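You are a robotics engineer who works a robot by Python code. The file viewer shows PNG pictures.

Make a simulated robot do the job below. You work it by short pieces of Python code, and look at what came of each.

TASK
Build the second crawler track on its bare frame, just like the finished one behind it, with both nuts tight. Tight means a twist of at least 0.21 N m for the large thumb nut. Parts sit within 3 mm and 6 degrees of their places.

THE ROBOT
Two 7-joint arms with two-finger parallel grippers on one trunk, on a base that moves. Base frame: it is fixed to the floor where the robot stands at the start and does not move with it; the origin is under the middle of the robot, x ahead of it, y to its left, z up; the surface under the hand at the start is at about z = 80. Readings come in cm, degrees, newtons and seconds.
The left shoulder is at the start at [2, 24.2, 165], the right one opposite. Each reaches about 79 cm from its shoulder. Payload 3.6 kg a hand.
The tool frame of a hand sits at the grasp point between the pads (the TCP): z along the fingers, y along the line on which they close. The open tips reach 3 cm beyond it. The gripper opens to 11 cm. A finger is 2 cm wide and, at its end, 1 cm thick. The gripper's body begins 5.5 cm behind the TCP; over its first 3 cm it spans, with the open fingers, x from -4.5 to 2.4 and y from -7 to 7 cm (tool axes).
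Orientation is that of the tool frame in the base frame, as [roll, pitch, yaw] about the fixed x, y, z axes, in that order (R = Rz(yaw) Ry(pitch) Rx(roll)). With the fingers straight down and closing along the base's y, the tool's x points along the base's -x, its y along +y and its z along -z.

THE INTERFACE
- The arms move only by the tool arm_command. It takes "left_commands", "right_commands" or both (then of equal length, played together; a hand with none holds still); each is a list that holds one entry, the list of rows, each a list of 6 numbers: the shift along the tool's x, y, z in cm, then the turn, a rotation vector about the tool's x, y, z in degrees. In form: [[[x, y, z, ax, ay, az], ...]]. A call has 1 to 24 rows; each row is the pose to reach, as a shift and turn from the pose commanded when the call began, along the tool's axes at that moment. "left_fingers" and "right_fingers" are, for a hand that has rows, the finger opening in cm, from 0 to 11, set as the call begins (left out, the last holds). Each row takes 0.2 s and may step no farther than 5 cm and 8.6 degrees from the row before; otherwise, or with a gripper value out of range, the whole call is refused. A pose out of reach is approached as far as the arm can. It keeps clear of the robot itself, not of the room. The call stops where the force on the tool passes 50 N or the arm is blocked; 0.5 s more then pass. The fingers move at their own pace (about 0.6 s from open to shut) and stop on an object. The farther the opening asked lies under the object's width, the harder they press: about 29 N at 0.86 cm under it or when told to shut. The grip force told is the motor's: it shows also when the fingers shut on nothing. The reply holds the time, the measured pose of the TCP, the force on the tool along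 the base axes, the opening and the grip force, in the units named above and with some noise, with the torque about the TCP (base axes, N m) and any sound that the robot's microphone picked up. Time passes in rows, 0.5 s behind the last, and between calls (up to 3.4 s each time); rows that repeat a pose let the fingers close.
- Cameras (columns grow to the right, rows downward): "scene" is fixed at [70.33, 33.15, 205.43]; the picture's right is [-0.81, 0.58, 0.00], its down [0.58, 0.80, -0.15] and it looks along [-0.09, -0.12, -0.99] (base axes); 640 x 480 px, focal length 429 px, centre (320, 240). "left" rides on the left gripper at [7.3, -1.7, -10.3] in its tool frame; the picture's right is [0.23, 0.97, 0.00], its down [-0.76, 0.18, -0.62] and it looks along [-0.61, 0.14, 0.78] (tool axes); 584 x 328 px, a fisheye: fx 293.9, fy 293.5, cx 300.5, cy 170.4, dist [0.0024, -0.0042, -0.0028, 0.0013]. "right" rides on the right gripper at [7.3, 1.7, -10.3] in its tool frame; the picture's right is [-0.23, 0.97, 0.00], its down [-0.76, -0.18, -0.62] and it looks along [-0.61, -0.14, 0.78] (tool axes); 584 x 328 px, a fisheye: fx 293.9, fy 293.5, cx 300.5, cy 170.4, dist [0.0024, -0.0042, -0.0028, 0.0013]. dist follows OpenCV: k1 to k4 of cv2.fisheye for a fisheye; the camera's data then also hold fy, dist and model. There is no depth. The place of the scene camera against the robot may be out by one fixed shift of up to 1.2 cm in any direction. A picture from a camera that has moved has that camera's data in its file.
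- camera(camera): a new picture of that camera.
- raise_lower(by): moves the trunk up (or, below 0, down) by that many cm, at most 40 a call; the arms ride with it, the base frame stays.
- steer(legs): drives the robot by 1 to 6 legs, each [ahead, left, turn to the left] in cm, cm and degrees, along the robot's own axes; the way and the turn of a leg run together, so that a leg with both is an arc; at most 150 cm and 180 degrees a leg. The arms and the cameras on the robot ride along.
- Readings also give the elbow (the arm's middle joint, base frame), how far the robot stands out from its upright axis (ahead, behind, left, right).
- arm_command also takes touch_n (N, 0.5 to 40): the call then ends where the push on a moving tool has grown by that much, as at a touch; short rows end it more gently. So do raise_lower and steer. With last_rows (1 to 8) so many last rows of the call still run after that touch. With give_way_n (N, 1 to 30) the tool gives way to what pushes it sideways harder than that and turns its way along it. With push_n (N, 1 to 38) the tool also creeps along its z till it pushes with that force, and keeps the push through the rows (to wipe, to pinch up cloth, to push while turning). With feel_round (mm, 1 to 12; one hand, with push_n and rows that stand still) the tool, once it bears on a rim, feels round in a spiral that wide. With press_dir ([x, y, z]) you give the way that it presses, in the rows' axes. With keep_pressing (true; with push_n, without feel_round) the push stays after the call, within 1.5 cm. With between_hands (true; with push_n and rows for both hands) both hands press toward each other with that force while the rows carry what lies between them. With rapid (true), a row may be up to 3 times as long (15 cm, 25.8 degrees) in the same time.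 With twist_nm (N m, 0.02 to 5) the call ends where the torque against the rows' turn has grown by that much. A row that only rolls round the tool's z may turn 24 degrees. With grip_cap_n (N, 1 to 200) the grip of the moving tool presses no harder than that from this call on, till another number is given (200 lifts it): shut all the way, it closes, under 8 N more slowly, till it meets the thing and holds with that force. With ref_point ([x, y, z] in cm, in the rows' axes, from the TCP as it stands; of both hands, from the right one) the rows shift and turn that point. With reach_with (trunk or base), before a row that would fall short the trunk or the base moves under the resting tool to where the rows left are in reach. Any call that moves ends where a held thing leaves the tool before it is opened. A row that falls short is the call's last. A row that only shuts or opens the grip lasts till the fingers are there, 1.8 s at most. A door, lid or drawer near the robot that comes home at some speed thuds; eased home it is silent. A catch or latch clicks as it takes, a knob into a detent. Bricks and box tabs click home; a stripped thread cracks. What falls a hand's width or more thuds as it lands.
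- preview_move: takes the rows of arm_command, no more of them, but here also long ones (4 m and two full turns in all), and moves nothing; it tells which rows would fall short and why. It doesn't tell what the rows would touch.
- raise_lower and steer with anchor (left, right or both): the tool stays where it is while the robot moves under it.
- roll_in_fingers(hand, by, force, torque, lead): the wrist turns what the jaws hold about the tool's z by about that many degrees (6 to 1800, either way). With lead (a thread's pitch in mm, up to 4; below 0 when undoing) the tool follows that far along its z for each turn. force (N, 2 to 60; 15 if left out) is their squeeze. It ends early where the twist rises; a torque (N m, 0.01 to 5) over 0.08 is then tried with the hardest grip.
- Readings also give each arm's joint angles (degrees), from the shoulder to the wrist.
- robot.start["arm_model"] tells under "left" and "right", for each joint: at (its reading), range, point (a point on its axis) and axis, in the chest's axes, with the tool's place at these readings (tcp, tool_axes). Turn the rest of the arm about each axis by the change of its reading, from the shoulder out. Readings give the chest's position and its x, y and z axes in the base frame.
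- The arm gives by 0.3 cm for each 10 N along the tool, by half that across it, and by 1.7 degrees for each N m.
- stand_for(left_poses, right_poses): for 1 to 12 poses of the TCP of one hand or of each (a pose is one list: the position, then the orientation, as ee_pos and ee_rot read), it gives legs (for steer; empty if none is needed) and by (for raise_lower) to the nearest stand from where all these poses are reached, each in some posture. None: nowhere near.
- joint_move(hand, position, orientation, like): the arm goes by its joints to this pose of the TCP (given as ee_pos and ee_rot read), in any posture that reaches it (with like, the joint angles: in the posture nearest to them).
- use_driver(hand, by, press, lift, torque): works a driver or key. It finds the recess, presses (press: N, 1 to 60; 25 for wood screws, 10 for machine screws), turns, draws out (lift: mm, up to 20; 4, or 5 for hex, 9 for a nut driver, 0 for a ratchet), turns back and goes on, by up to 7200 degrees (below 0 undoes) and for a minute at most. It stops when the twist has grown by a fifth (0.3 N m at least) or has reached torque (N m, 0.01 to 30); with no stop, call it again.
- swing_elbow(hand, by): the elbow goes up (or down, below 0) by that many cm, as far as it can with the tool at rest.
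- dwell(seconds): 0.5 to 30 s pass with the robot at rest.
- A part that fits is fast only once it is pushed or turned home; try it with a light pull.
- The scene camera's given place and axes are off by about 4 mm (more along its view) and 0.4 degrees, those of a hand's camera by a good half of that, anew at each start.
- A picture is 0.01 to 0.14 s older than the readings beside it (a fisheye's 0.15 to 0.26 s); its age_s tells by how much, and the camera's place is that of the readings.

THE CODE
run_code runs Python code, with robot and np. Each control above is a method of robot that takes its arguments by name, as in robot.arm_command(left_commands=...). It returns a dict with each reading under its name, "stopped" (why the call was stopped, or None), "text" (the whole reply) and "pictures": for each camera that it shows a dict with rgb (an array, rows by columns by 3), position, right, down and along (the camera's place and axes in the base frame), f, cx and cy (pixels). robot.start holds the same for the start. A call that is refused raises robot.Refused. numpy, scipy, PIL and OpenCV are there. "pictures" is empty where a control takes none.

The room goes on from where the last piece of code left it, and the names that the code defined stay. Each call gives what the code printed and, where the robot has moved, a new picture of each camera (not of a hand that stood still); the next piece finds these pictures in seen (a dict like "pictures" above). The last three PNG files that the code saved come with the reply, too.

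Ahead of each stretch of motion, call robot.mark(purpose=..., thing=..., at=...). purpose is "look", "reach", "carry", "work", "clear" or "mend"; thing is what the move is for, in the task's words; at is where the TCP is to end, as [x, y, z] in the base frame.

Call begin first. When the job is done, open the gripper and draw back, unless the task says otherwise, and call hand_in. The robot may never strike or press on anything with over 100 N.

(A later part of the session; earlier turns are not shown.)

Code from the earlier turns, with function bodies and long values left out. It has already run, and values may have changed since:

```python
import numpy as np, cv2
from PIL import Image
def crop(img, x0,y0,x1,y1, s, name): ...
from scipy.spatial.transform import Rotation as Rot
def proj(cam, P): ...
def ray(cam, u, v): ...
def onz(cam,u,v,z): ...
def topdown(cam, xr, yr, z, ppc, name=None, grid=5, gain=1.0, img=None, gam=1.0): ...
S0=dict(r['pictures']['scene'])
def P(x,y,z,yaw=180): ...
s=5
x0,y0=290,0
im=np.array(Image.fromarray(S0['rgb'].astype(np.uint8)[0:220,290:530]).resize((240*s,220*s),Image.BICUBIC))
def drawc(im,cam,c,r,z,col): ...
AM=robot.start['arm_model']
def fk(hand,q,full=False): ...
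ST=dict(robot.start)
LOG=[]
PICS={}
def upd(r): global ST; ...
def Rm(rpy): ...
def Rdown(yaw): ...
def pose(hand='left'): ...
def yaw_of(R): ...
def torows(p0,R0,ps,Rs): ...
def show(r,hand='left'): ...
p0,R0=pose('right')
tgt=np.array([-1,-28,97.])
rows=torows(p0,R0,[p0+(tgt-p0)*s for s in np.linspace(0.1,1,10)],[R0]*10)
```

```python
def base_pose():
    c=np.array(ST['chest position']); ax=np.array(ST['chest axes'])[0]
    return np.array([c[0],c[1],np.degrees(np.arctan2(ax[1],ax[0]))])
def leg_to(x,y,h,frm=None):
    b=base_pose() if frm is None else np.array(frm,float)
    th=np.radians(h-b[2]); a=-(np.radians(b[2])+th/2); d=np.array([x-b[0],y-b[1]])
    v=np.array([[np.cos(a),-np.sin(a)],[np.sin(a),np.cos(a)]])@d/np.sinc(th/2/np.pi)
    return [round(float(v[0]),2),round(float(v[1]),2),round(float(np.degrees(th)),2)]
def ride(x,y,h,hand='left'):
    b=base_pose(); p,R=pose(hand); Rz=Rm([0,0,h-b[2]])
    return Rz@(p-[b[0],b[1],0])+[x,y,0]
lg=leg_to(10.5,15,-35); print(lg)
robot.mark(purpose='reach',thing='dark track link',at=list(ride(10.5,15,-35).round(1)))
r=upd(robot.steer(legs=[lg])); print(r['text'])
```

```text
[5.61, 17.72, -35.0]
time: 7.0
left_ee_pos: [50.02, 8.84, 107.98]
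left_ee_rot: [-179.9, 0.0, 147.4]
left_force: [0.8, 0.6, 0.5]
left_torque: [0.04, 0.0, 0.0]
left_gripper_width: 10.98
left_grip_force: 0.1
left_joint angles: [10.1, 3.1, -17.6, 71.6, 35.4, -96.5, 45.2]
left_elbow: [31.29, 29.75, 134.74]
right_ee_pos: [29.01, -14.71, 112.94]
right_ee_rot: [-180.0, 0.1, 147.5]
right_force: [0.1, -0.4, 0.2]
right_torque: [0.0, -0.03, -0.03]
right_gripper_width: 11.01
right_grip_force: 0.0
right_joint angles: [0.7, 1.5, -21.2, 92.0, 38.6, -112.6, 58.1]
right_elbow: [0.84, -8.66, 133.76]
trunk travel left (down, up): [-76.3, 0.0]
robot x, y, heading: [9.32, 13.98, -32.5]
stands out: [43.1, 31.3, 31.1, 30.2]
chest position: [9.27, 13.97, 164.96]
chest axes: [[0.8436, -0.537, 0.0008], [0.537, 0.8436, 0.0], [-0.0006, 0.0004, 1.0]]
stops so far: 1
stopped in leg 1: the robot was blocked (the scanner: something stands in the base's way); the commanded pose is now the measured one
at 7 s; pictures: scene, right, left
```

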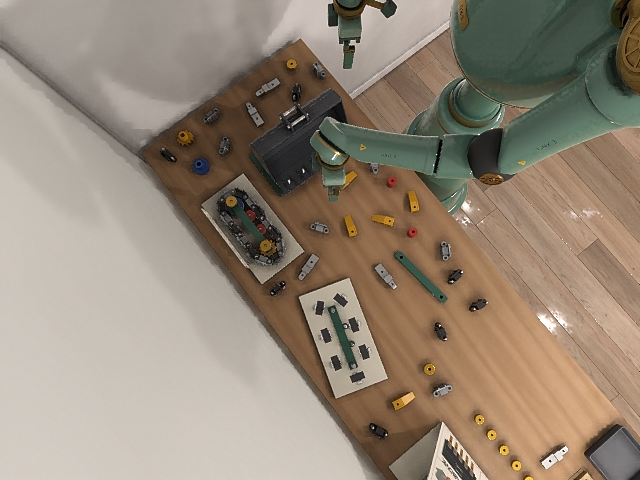

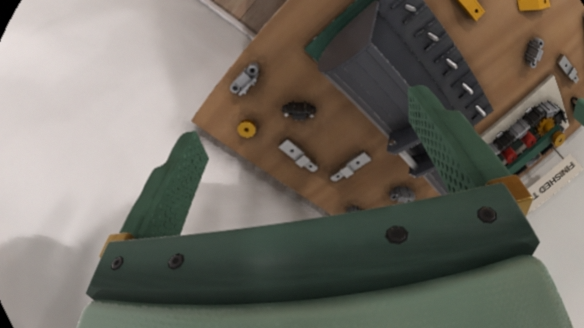

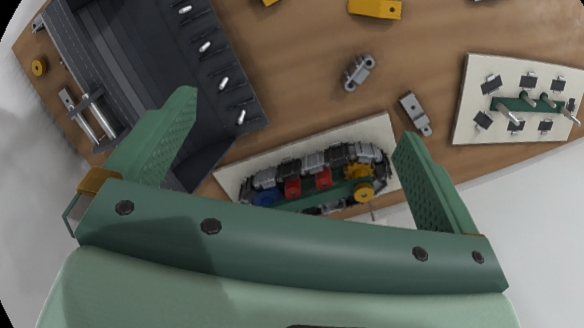

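```python
PICS['s0']=robot.start['pictures']; PICS['s1']=dict(seen)
crop(seen['left']['rgb'],200,90,420,230,6,'a.png')
crop(seen['left']['rgb'],430,30,584,170,8,'b.png')
def ease(n):
    t=np.arange(1,n+1)/n
    return t*t*(3-2*t)
p0,R0=pose('right'); b=base_pose()
tgt=np.array([b[0],b[1],0])+Rm([0,0,b[2]])@np.array([-2,-28,98.])
mid=np.array([b[0],b[1],0])+Rm([0,0,b[2]])@np.array([14,-30,110.])
ss=ease(14); ps=[(1-s)**2*p0+2*s*(1-s)*mid+s*s*tgt for s in ss]
rows=torows(p0,R0,ps,[R0]*len(ps))
print(np.linalg.norm(np.diff(np.array(rows)[:,:3],axis=0),axis=1).max())
pv=robot.preview_move(right_commands=[rows])['text']; print(pv)
if pv.startswith('every'):
    robot.mark(purpose='clear',thing='idle right arm, out of the way of table and wall',at=list(tgt.round(1)))
    r=upd(robot.arm_command(right_commands=[rows])); show(r,'right'); print(r['stands out'])
```

```text
4.30623385338047
every row is in reach
t=10.3 stop: None | pos [-7.54, -8.49, 98.18] rot [-180.0, 0.1, 147.5] F [-0.3, 0.4, -0.1] T [0.01, 0.05, 0.01] w 11.01 gf 0.0 
   q [-42.9, 22.5, -20.4, 85.5, 13.9, -44.4, 39.6] elbow [-23.53, -7.07, 141.59] base [9.32, 13.98, -32.5] chest [9.25, 14.0, 164.96]
   >> right joints allow a turn about the tool's z of: [100.0, -330.0]
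   >> stops so far: 1
[43.1, 31.3, 31.1, 42.2]
at 10 s; pictures: scene, right, a.png, b.png
```

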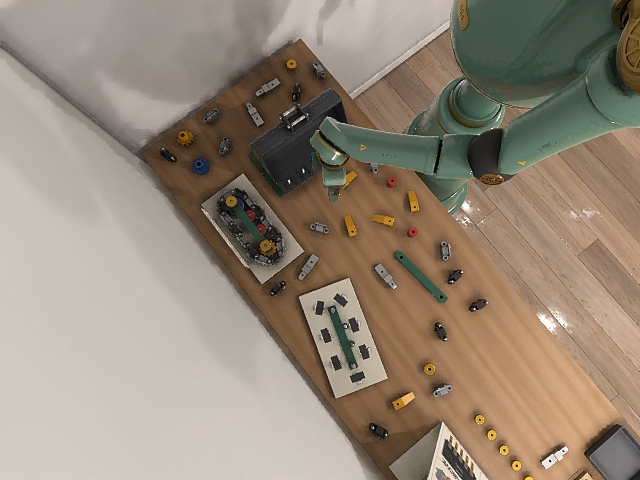

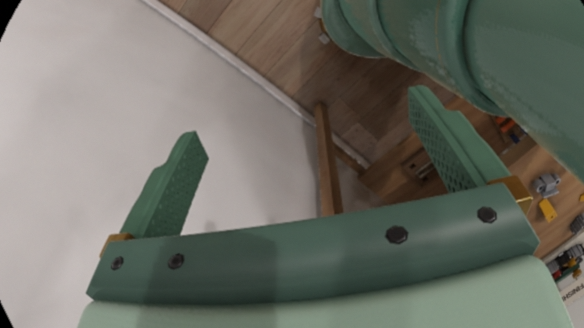

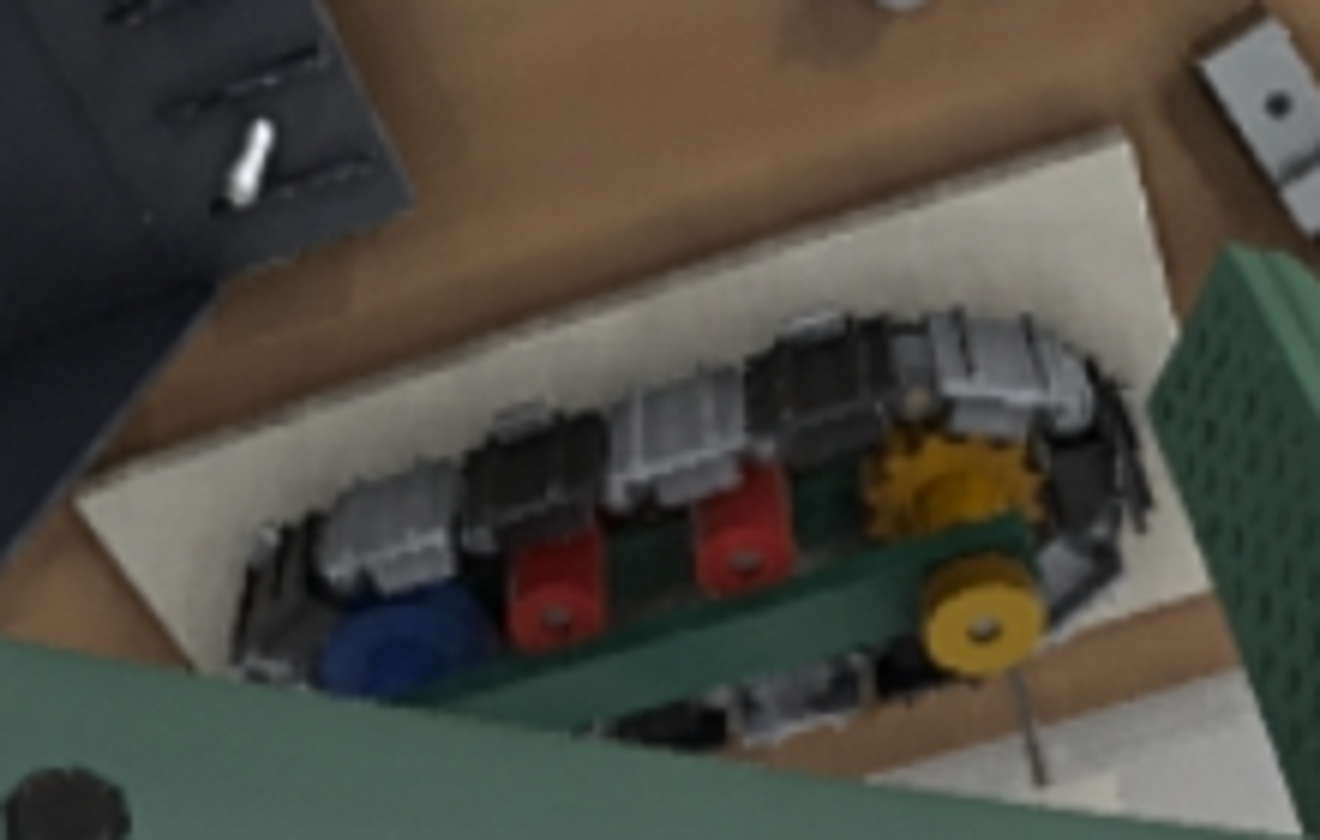

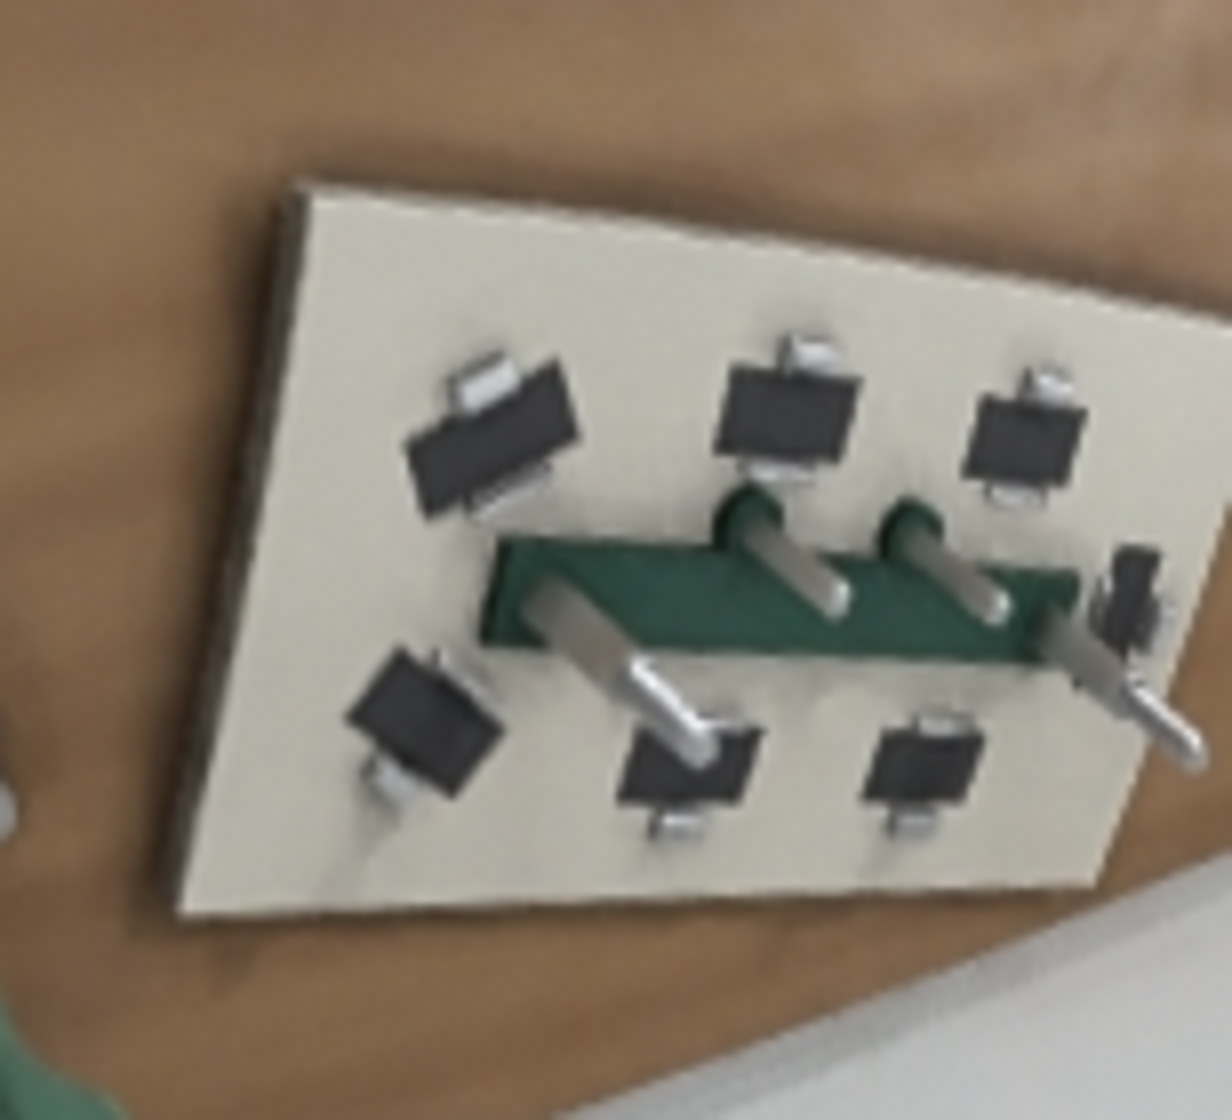

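```python
p,R=pose('left')
robot.mark(purpose='reach',thing='dark track link',at=[p[0],p[1],p[2]-7])
r=upd(robot.raise_lower(by=-40,anchor='left')); show(r); print(r['right_ee_pos'],r['right_force'])
if r['stopped'] is None:
    r=upd(robot.raise_lower(by=-7)); show(r); print(r['right_ee_pos'],r['right_force'],r['stands out'])
```

```text
t=12.4 stop: None | pos [50.05, 8.92, 108.16] rot [-179.8, 0.0, 147.4] F [0.1, 0.8, -1.2] T [0.03, -0.02, 0.02] w 10.98 gf 0.1 
   q [7.1, -3.1, -8.8, 95.1, 44.0, -128.4, 54.7] elbow [28.29, 27.88, 123.97] base [9.32, 13.98, -32.5] chest [9.38, 13.95, 154.47]
   >> left hand out of reach, approached as far as the arm can: row 1
   >> stops so far: 1
[-7.57, -8.54, 87.33] [-0.7, 0.9, -0.2]
t=13.9 stop: None | pos [49.94, 8.85, 101.23] rot [-179.9, 0.0, 147.4] F [-0.4, -0.3, -0.4] T [-0.01, 0.01, -0.03] w 10.98 gf 0.0 
   q [7.1, -3.3, -8.6, 95.7, 44.0, -128.8, 54.7] elbow [28.36, 27.9, 116.83] base [9.32, 13.98, -32.5] chest [9.41, 13.68, 147.36]
   >> stops so far: 1
[-7.47, -8.55, 80.55] [0.5, -0.1, 1.0] [43.0, 31.3, 29.8, 39.2]
at 14 s; pictures: scene, right, left
```

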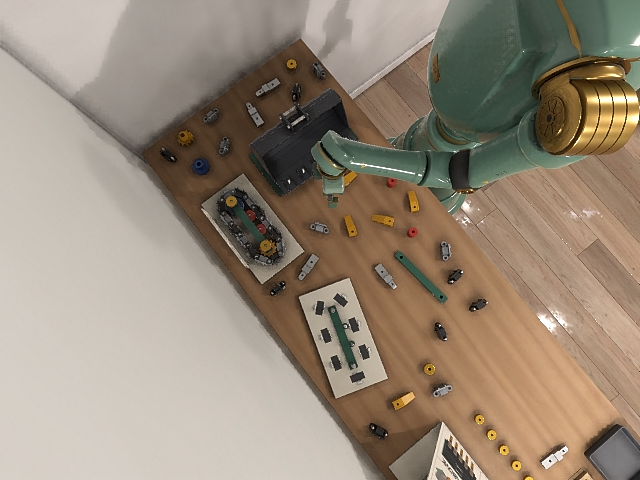

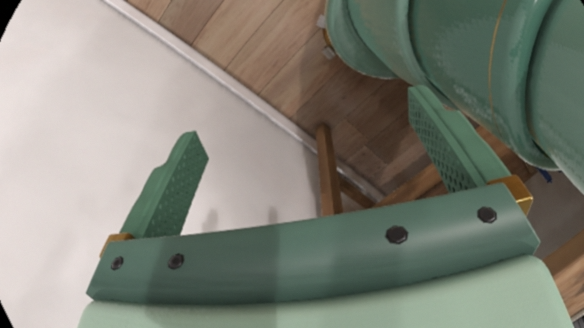

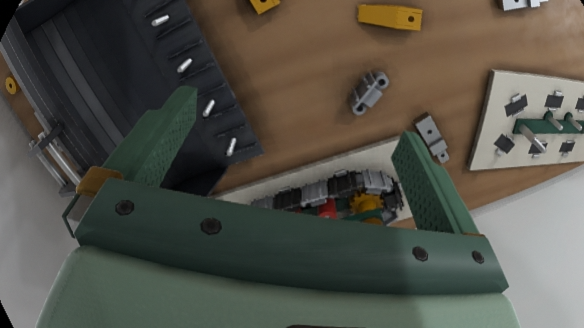

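```python
PICS['s2']=dict(seen)
p,R=pose('left')
robot.mark(purpose='reach',thing='dark track link',at=[p[0],p[1],p[2]])
r=upd(robot.swing_elbow(hand='left',by=22)); show(r)
r=upd(robot.raise_lower(by=-28,anchor='left')); show(r); print(r['right_ee_pos'],r['right_force'],r['stands out'])
```

```text
t=16.6 stop: None | pos [49.93, 8.93, 101.23] rot [-179.9, 0.0, 147.6] F [0.3, -0.2, 0.3] T [-0.02, 0.01, 0.01] w 10.98 gf 0.0 
   q [74.9, 31.9, -121.6, 95.8, 85.4, -62.2, 91.8] elbow [54.21, 31.09, 138.5] base [9.32, 13.98, -32.5] chest [9.61, 13.9, 147.21]
   >> stops so far: 1
t=21.2 stop: None | pos [50.08, 8.86, 101.23] rot [-179.8, 0.1, 147.5] F [0.3, 0.4, 0.4] T [-0.01, -0.01, -0.01] w 10.98 gf 0.2 
   q [122.2, 45.3, -114.6, 129.9, 124.5, -88.2, 105.6] elbow [57.86, 35.71, 127.6] base [9.32, 13.98, -32.5] chest [13.62, 11.18, 119.41]
   >> stops so far: 1
[-7.36, -8.58, 52.44] [0.0, 0.5, -0.6] [42.5, 31.3, 51.7, 36.7]
at 21 s; pictures: scene, right
```

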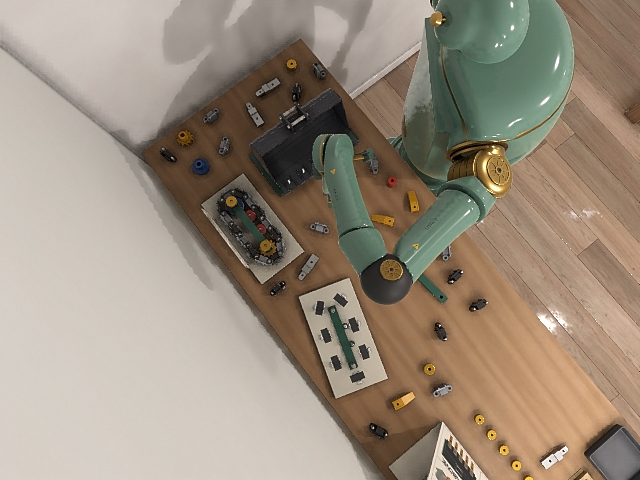

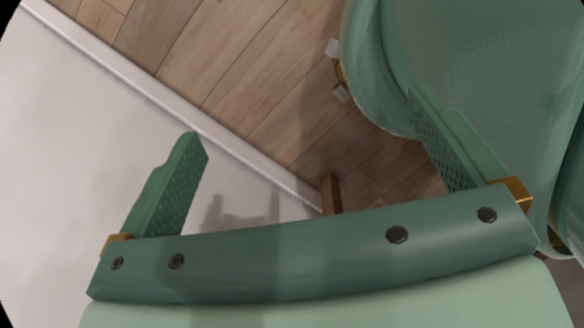

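```python
print(r['text'])
def base_pose(): return np.array(ST['robot x, y, heading'],float)
crop(seen['scene']['rgb'],290,0,590,320,4,'a.png')
def tri(obs):
    A=np.zeros((3,3)); b=np.zeros(3)
    for cam,(u,v) in obs:
        d=ray(cam,u,v); M=np.eye(3)-np.outer(d,d); A+=M; b+=M@cam['position']
    X=np.linalg.solve(A,b)
    return X.round(2),[ (proj(cam,X)-uv).round(1).tolist() for cam,uv in obs]
L1=PICS['s1']['left']; L2=PICS['s2']['left']; L0=PICS['s0']['left']
def cc(x0,y0,s,u,v): return (x0+(u+0.5)/s-0.5, y0+(v+0.5)/s-0.5)
print('model nut', tri([(S0,cc(190,160,8,604,686)),(L1,cc(200,90,6,983,628))]))
print('model roller1', tri([(S0,cc(190,160,8,563,550)),(L1,cc(200,90,6,743,560))]))
print('model corner', tri([(S0,cc(190,160,8,915,735)),(L1,cc(200,90,6,1125,138))]))
print('frame corner', tri([(S0,cc(280,260,7,485,125)),(L1,cc(430,30,8,312,192))]))
print('frame corner2', tri([(S0,cc(280,260,7,133,262)),(L1,cc(430,30,8,180,915))]))
print('frame corner3', tri([(S0,cc(280,260,7,393,968)),(L1,cc(430,30,8,1095,885))]))
print('axle idler', tri([(S0,cc(280,260,7,370,352)),(L1,cc(430,30,8,700,752))]))
print('axle spr', tri([(S0,cc(280,260,7,516,742)),(L1,cc(430,30,8,1192,757))]))
print('pin1', tri([(S0,cc(280,260,7,460,464)),(L1,cc(430,30,8,836,602))]))
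print('pin2', tri([(S0,cc(280,260,7,507,587)),(L1,cc(430,30,8,996,608))]))
crop(PICS['s2']['left']['rgb'],290,50,460,230,7,'b.png')
```

```text
time: 21.2
left_ee_pos: [50.08, 8.86, 101.23]
left_ee_rot: [-179.8, 0.1, 147.5]
left_force: [0.3, 0.4, 0.4]
left_torque: [-0.01, -0.01, -0.01]
left_gripper_width: 10.98
left_grip_force: 0.2
left_joint angles: [122.2, 45.3, -114.6, 129.9, 124.5, -88.2, 105.6]
left_elbow: [57.86, 35.71, 127.6]
right_ee_pos: [-7.36, -8.58, 52.44]
right_ee_rot: [-180.0, 0.1, 147.5]
right_force: [0.0, 0.5, -0.6]
right_torque: [0.02, 0.02, 0.01]
right_gripper_width: 11.01
right_grip_force: 0.1
right_joint angles: [-42.2, 13.0, -8.8, 83.7, 12.2, -37.3, 22.9]
right_elbow: [-19.54, -3.9, 97.16]
trunk travel left (down, up): [-30.6, 45.7]
robot x, y, heading: [9.32, 13.98, -32.5]
stands out: [42.5, 31.3, 51.7, 36.7]
chest position: [13.62, 11.18, 119.41]
chest axes: [[0.835, -0.5316, -0.142], [0.537, 0.8436, 0.0], [0.1198, -0.0762, 0.9899]]
stops so far: 1
model nut (array([73.41, 10.81, 87.52]), [[-1.1, -1.1], [2.5, -1.4]])
model roller1 (array([71.84,  5.36, 84.61]), [[-0.9, -1.2], [2.6, -1.2]])
model corner (array([65.47, 17.56, 80.12]), [[-1.4, -0.9], [2.5, -2.0]])
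frame corner (array([59.28, 31.66, 80.04]), [[-1.0, -0.2], [1.1, -1.6]])
frame corner2 (array([74.4 , 27.63, 80.51]), [[-1.2, -0.6], [1.6, -1.4]])
frame corner3 (array([82.04, 56.61, 80.64]), [[-0.8, -0.1], [0.6, -0.7]])
axle idler (array([68.72, 36.23, 86.99]), [[-1.0, -0.2], [1.2, -1.4]])
axle spr (array([72.71, 51.51, 87.09]), [[-0.5, -0.0], [0.4, -0.5]])
pin1 (array([68.36, 41.96, 84.09]), [[-1.0, -0.1], [1.0, -1.3]])
pin2 (array([69.62, 46.94, 84.11]), [[-0.8, -0.1], [0.7, -0.9]])
at 21 s; pictures: a.png, b.png
```

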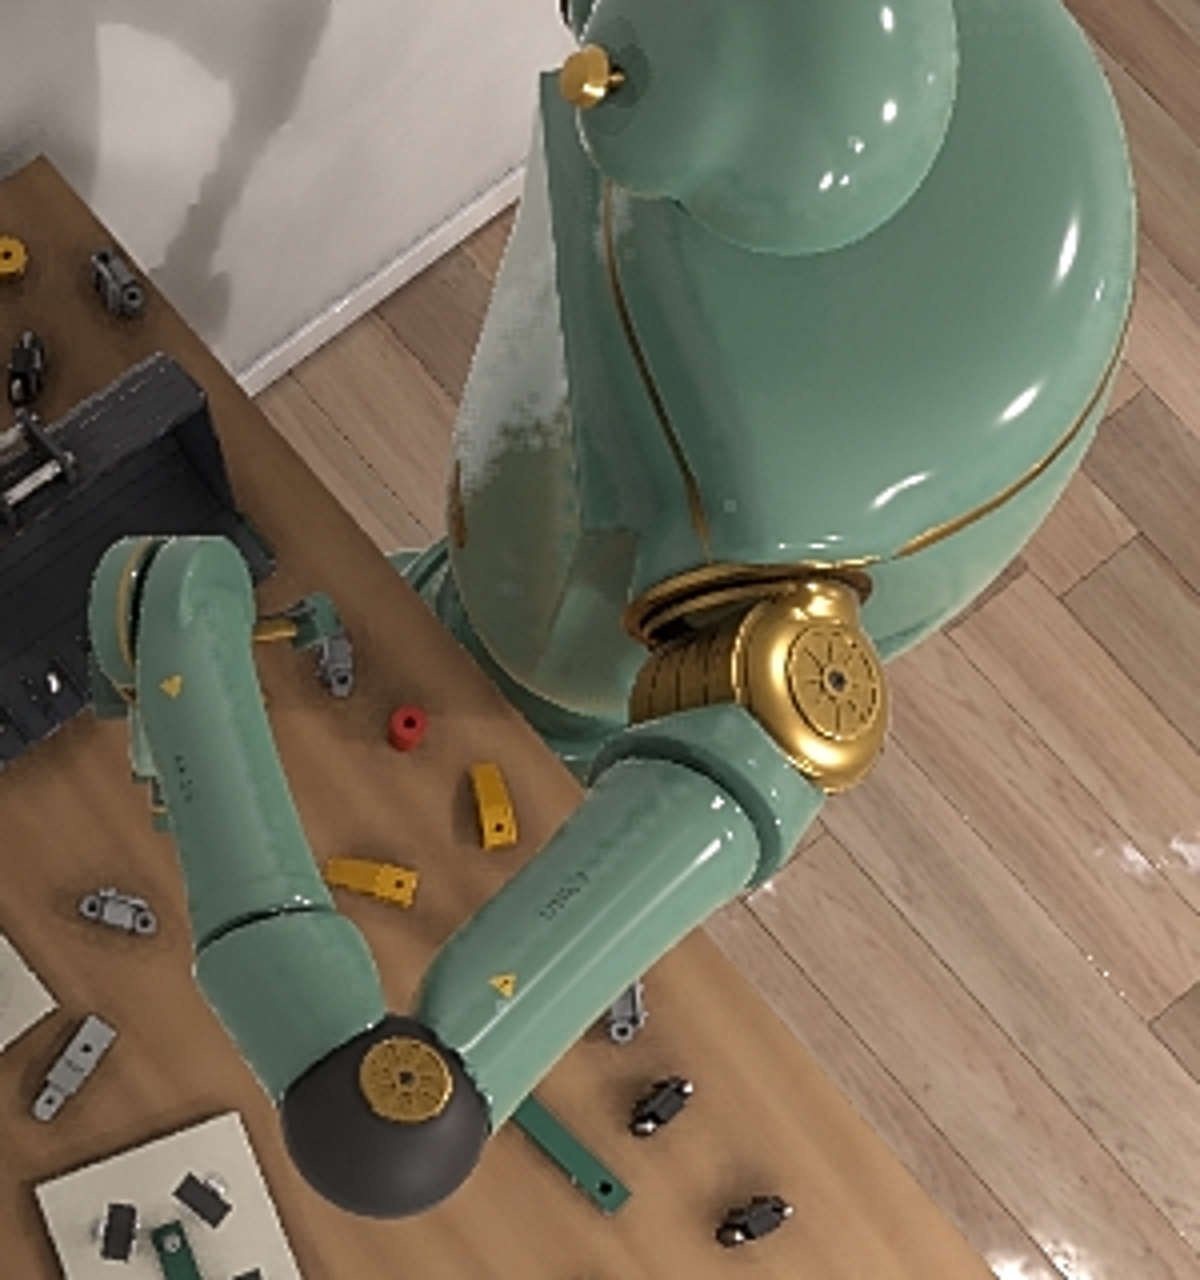

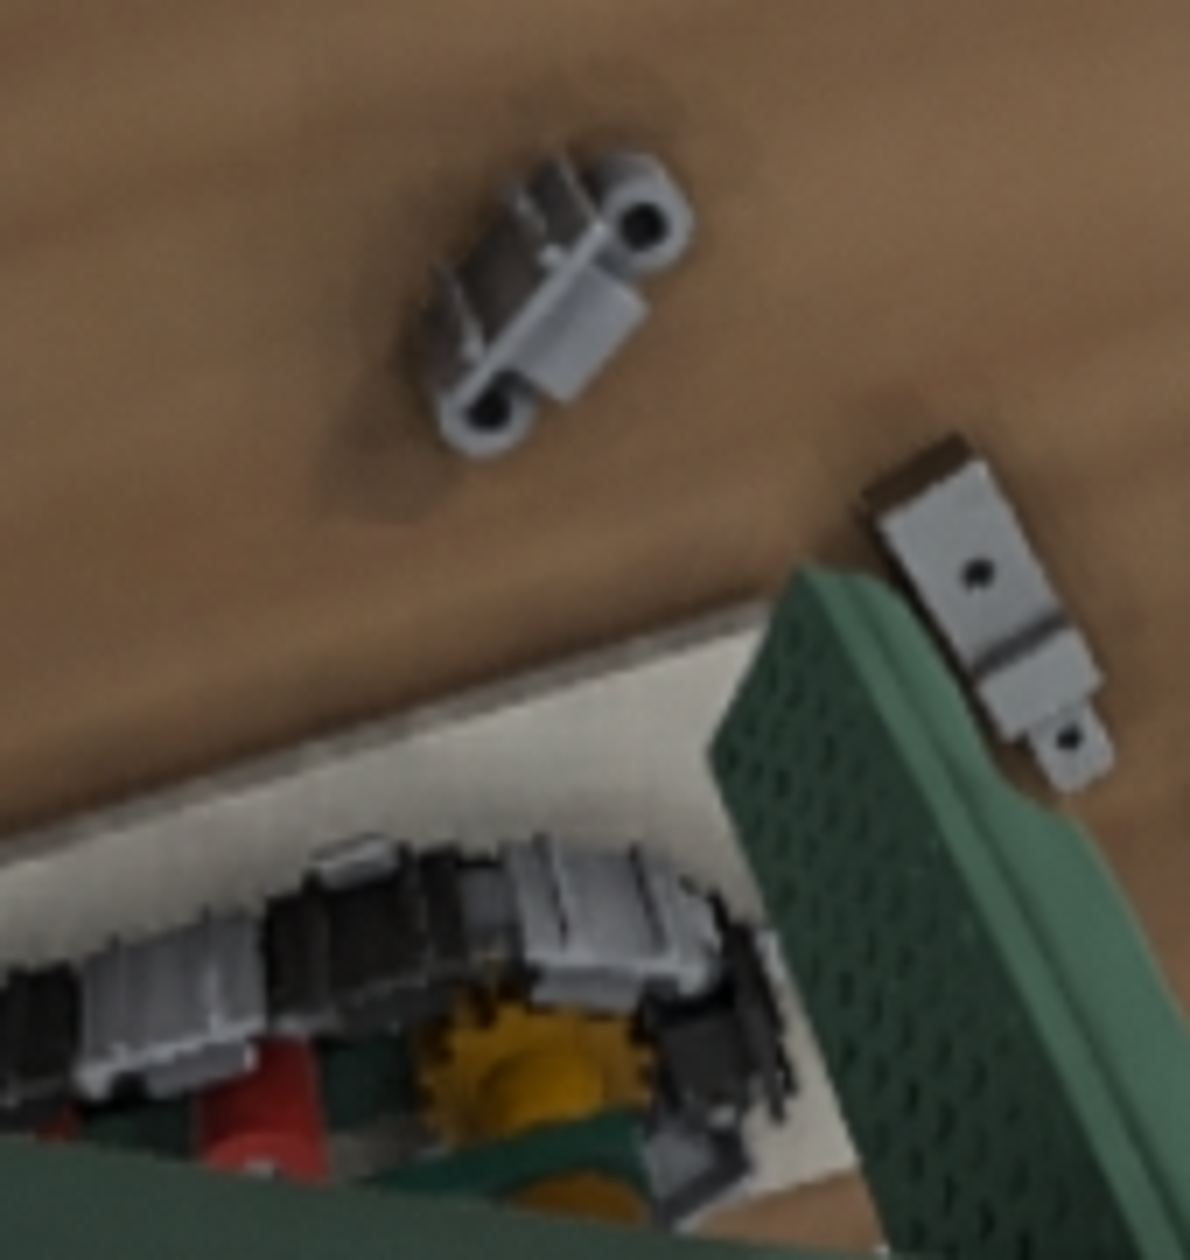

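```python
from scipy.interpolate import BSpline
def wrap(a): return (a+180)%360-180
def spline(pts):
    pts=np.array(pts,float); n=len(pts); k=min(2,n-1)
    kn=np.r_[[0]*k,np.linspace(0,1,n-k+1),[1]*k]
    return BSpline(kn,pts,k)
def prof(n,acc=0.3):
    t=np.linspace(0,1,n*20+1); v=np.minimum(1,np.minimum(t,1-t)/acc+0.12); s=np.r_[0,np.cumsum((v[1:]+v[:-1])/2)]
    return (s/s[-1])[20::20]
def plan(wps,hand='left',vmax=4.2,wmax=8.2,nmin=2,tiltR=None):
    """wps: [x,y,z,dyaw] control points (dyaw: turn about world z from the present yaw); ends with the tool straight down or tilted by tiltR"""
    p0,R0=pose(hand); y0=yaw_of(R0)
    sp=spline([list(p0)+[0]]+[list(w) for w in wps])
    u=np.linspace(0,1,600); Q=sp(u)
    Rend=Rdown(y0+Q[-1,3]) if tiltR is None else tiltR@Rdown(y0+Q[-1,3])
    e0=Rot.from_matrix(Rdown(y0).T@R0).as_rotvec(); e1=Rot.from_matrix(Rdown(y0+Q[-1,3]).T@Rend).as_rotvec()
    dt=np.degrees(np.linalg.norm(e1-e0))
    dl=np.linalg.norm(np.diff(Q[:,:3],axis=0),axis=1); da=np.abs(np.diff(Q[:,3]))+dt/599
    c=np.r_[0,np.cumsum(np.maximum(dl/vmax,da/wmax)+1e-9)]
    for n in range(nmin,200):
        s=prof(n,acc=min(0.4,2.5/n))
        if np.diff(np.r_[0,s]).max()*c[-1]<=1: break
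    uu=np.interp(s*c[-1],c,u); q=sp(uu)
    Rs=[Rdown(y0+a)@Rot.from_rotvec(e0+(e1-e0)*w).as_matrix() for a,w in zip(q[:,3],uu)]
    return p0,R0,q[:,:3],Rs
def dyaw(yaw,hand='left'): return wrap(yaw-yaw_of(pose(hand)[1]))
def pv(wps,hand='left',**k):
    p0,R0,ps,Rs=plan(wps,hand,**k)
    idx=np.unique(np.round(np.linspace(0,len(ps)-1,min(24,len(ps)))).astype(int))
    t=robot.preview_move(**{hand+'_commands':[torows(p0,R0,ps[idx],[Rs[i] for i in idx])]})['text']
    return len(ps),t
def go(wps,fingers=None,hand='left',check=True,quiet=False,kw={},**k):
    if check:
        n,t=pv(wps,hand,**k)
        if not t.startswith('every row is in reach'):
            raise RuntimeError('preview: '+t)
    p0,R0,ps,Rs=plan(wps,hand,**k)
    nch=int(np.ceil(len(ps)/24)); 
    for ch in np.array_split(np.arange(len(ps)),nch):
        a={hand+'_commands':[torows(p0,R0,ps[ch],[Rs[i] for i in ch])]}
        if fingers is not None: a[hand+'_fingers']=fingers
        r=upd(robot.arm_command(**a,**kw)); p0,R0=ps[ch[-1]],Rs[ch[-1]]
        if r['stopped']: break
    if not quiet or r['stopped']: show(r,hand)
    return r
def snap(name,n=4,cam='left'):
    ims=[]
    for i in range(n):
        p=robot.camera(camera=cam)['pictures'][cam]; ims.append(p['rgb'].astype(np.float32))
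    c=dict(p); c['rgb']=np.mean(ims,0); c['ee']=pose('left'); c['w']=ST['left_gripper_width']; PICS[name]=c
    return c
def view(c,box,s,name,gam=0.7,pts=None,lines=None,ticks=True):
    x0,y0,x1,y1=box
    im=cv2.resize(np.asarray(c['rgb'],np.float32)[y0:y1,x0:x1],None,fx=s,fy=s,interpolation=cv2.INTER_CUBIC)
    im=(255*(np.clip(im,0,255)/255)**gam).astype(np.uint8).copy()
    f=lambda uv:(np.asarray(uv)+0.5-[x0,y0])*s-0.5
    if ticks:
        st=10 if s>=5 else 20
        for u in range((x0//st+1)*st,x1,st):
            X=int(f([u,0])[0]); cv2.line(im,(X,0),(X,6),(0,255,255),1); cv2.putText(im,str(u),(X-12,18),0,0.38,(0,255,255),1)
        for v in range((y0//st+1)*st,y1,st):
            Y=int(f([0,v])[1]); cv2.line(im,(0,Y),(6,Y),(0,255,255),1); cv2.putText(im,str(v),(8,Y+4),0,0.38,(0,255,255),1)
    if lines is not None:
        for L in lines:
            col=(0,255,0)
            if isinstance(L,tuple): L,col=L
            cv2.polylines(im,[np.round(f(proj(c,L))*16).astype(np.int32)],False,col,1,cv2.LINE_AA,4)
    if pts is not None:
        for q in pts: cv2.circle(im,tuple(np.round(f(proj(c,q))*16).astype(int)),32,(255,0,0),-1,cv2.LINE_AA,4)
    if name: Image.fromarray(im).save(name)
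    return im
robot.mark(purpose='reach',thing='dark track link',at=[70,19,95])
r=go([[62,15,101,dyaw(180)*0.6],[70,19,95,dyaw(180)]])
c=snap('a1')
view(c,(0,0,300,240),4,'a.png'); view(c,(284,0,584,240),4,'b.png')
```

```text
t=23.4 stop: None | pos [69.98, 19.21, 94.89] rot [179.8, 0.1, -180.0] F [-0.4, -0.1, 0.6] T [0.01, -0.01, 0.01] w 10.98 gf 0.0 
   q [113.1, 61.3, -119.4, 98.8, 119.9, -86.9, 92.8] elbow [56.57, 43.28, 121.91] base [9.32, 13.98, -32.5] chest [13.6, 11.21, 119.42]
   >> left joints allow a turn about the tool's z of: [270.0, -80.0]
   >> stops so far: 1
at 23 s; pictures: scene, left, a.png, b.png
```

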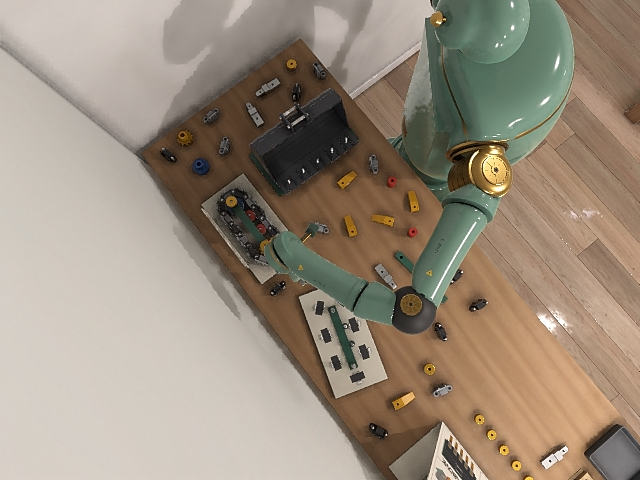

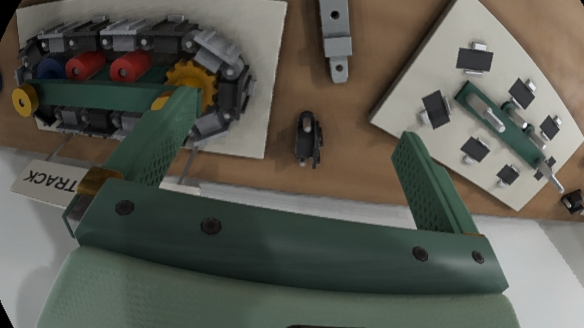

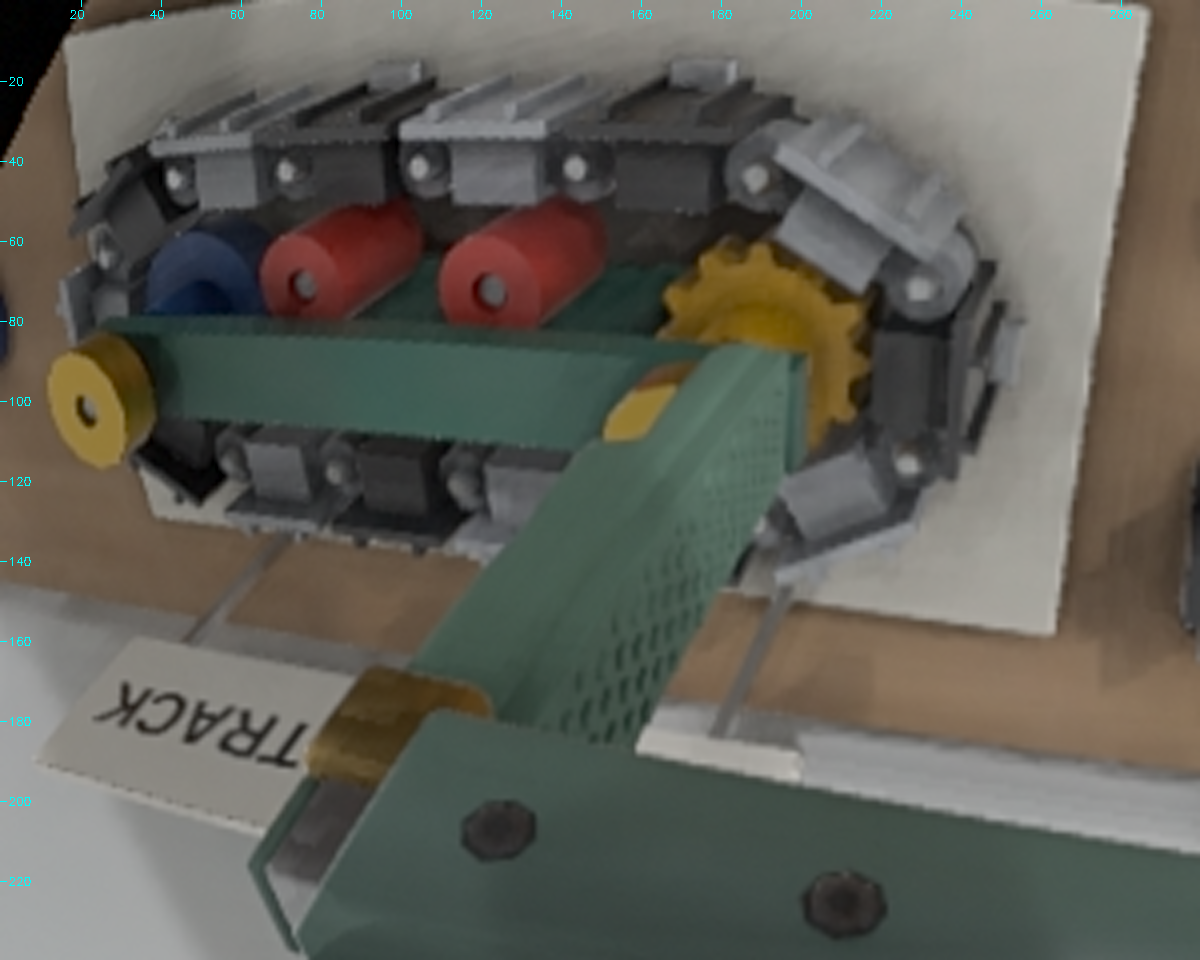

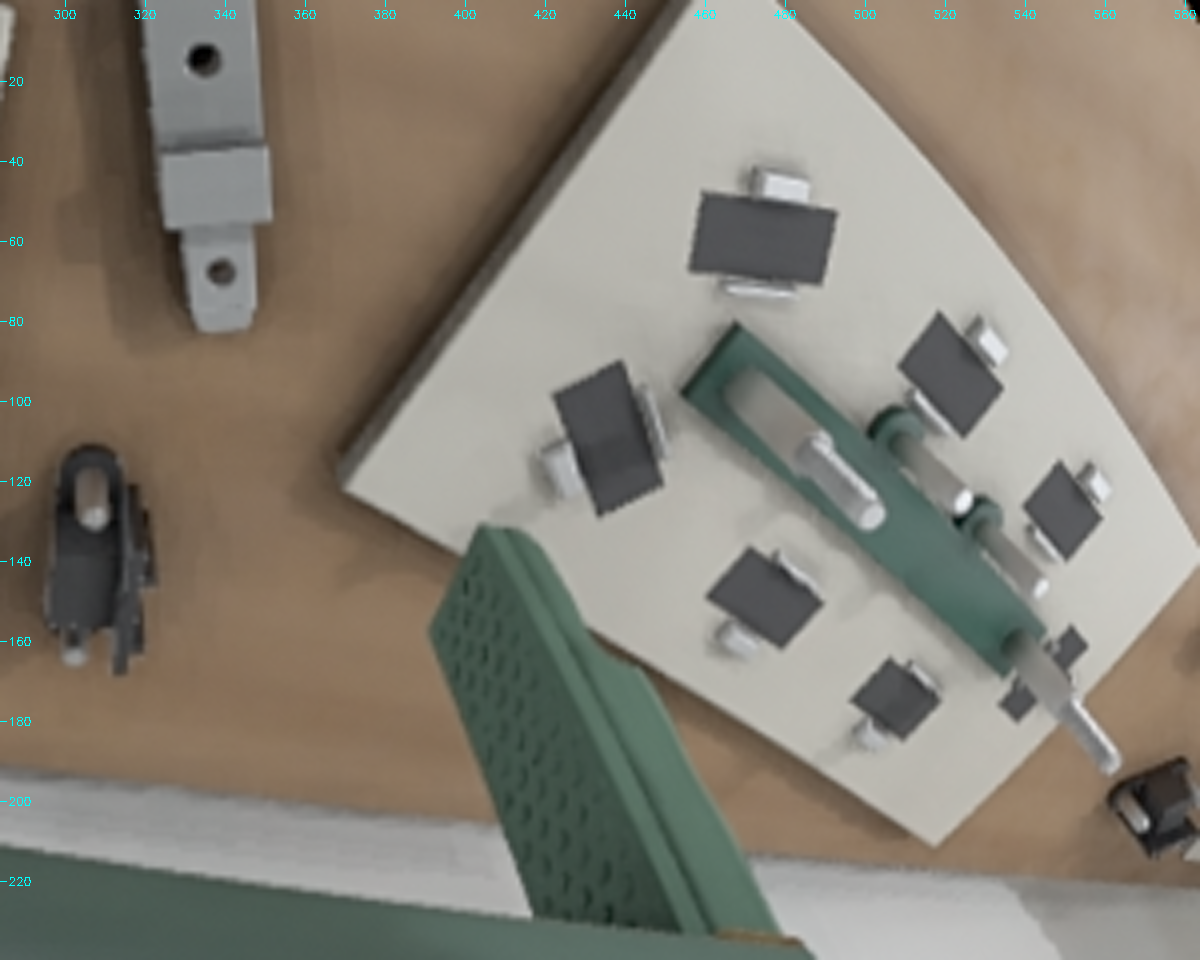

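```python
from scipy.optimize import least_squares
from scipy.ndimage import map_coordinates, gaussian_filter
def adj(cam,d):
    c=dict(cam); R=np.stack([cam['right'],cam['down'],cam['along']],1)
    U,_,Vt=np.linalg.svd(R); R=U@Vt
    R2=R@Rot.from_rotvec(np.radians(d[3:6])).as_matrix()
    c['position']=cam['position']+R@np.asarray(d[:3]); c['right'],c['down'],c['along']=R2.T
    return c
def gray(cam):
    if 'g' not in cam: cam['g']=gaussian_filter(np.asarray(cam['rgb'],float).mean(2),0.5)
    return cam['g']
def measure(cam,X,T,pol,rng=3,thr=4,img=None):
    """X points, T: direction (3D) pointing to the side named by pol (+1: brighter there, -1 darker, 0 either); E: tangent"""
    X,E,N=X,T[0],T[1]
    uv=proj(cam,X); e=proj(cam,X+0.01*E)-uv; e/=np.linalg.norm(e,axis=1)[:,None]+1e-12
    n=np.stack([-e[:,1],e[:,0]],1); sg=np.sign(((proj(cam,X+0.01*N)-uv)*n).sum(1)); n*=np.where(sg==0,1,sg)[:,None]
    ts=np.arange(-rng-0.5,rng+0.51,0.25)
    S=uv[:,None]+ts[None,:,None]*n[:,None]
    g=gray(cam) if img is None else img
    I=map_coordinates(g,[S[...,1],S[...,0]],order=3,mode='nearest')
    G=(I[:,4:]-I[:,:-4]); tt=ts[2:-2]
    G=np.where(np.asarray(pol)[:,None]==0,np.abs(G),G*np.asarray(pol)[:,None])
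    k=G.argmax(1); ok=(k>0)&(k<len(tt)-1); k=np.clip(k,1,len(tt)-2); i=np.arange(len(k))
    a,b,c_=G[i,k-1],G[i,k],G[i,k+1]; off=tt[k]+0.25*0.5*(a-c_)/np.minimum(a-2*b+c_,-1e-6)
    H,W=g.shape
    ok&=(b>thr)&(uv[:,0]>2)&(uv[:,0]<W-3)&(uv[:,1]>2)&(uv[:,1]<H-3)
    return uv+off[:,None]*n,n,ok,b
def pad_edges(cx,cy,ang,L,W,z,ns=5):
    a=np.array([np.cos(ang),np.sin(ang),0]); b=np.array([-a[1],a[0],0]); c=np.array([cx,cy,z]); X=[];E=[];N=[]
    for s in (-1,1):
        for t in np.linspace(-0.33,0.33,ns): X.append(c+s*L/2*a+t*W*b);E.append(b);N.append(s*a)
        for t in (-0.43,-0.38,0.38,0.43): X.append(c+s*W/2*b+t*L*a);E.append(a);N.append(s*b)
    return np.array(X),np.array(E),np.array(N)
pads0=np.array([[73.7,55.7,-14],[76.3,49.1,76],[74.1,41.25,76],[71.1,33.8,50],[64.9,35.5,-74],[65.9,43.4,76],[68.0,51.25,76]],float)
def padlines(pads,L,W,z):
    out=[]
    for cx,cy,an in pads:
        an=np.radians(an); a=np.array([np.cos(an),np.sin(an),0]); b=np.array([-a[1],a[0],0]); c=np.array([cx,cy,z])
        out.append(np.array([c+i*L/2*a+j*W/2*b for i,j in [(1,1),(1,-1),(-1,-1),(-1,1),(1,1)]]))
    return out
A1=PICS['a1']
view(A1,(400,20,584,210),6,'a.png',lines=padlines(pads0,3.8,2.1,80.4))
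view(S0,(290,270,400,400),8,'b.png',lines=padlines(pads0,3.8,2.1,80.4))
view(L1,(450,50,584,150),8,'c.png',lines=padlines(pads0,3.8,2.1,80.4))
```

```text
at 23 s; pictures: a.png, b.png, c.png
```

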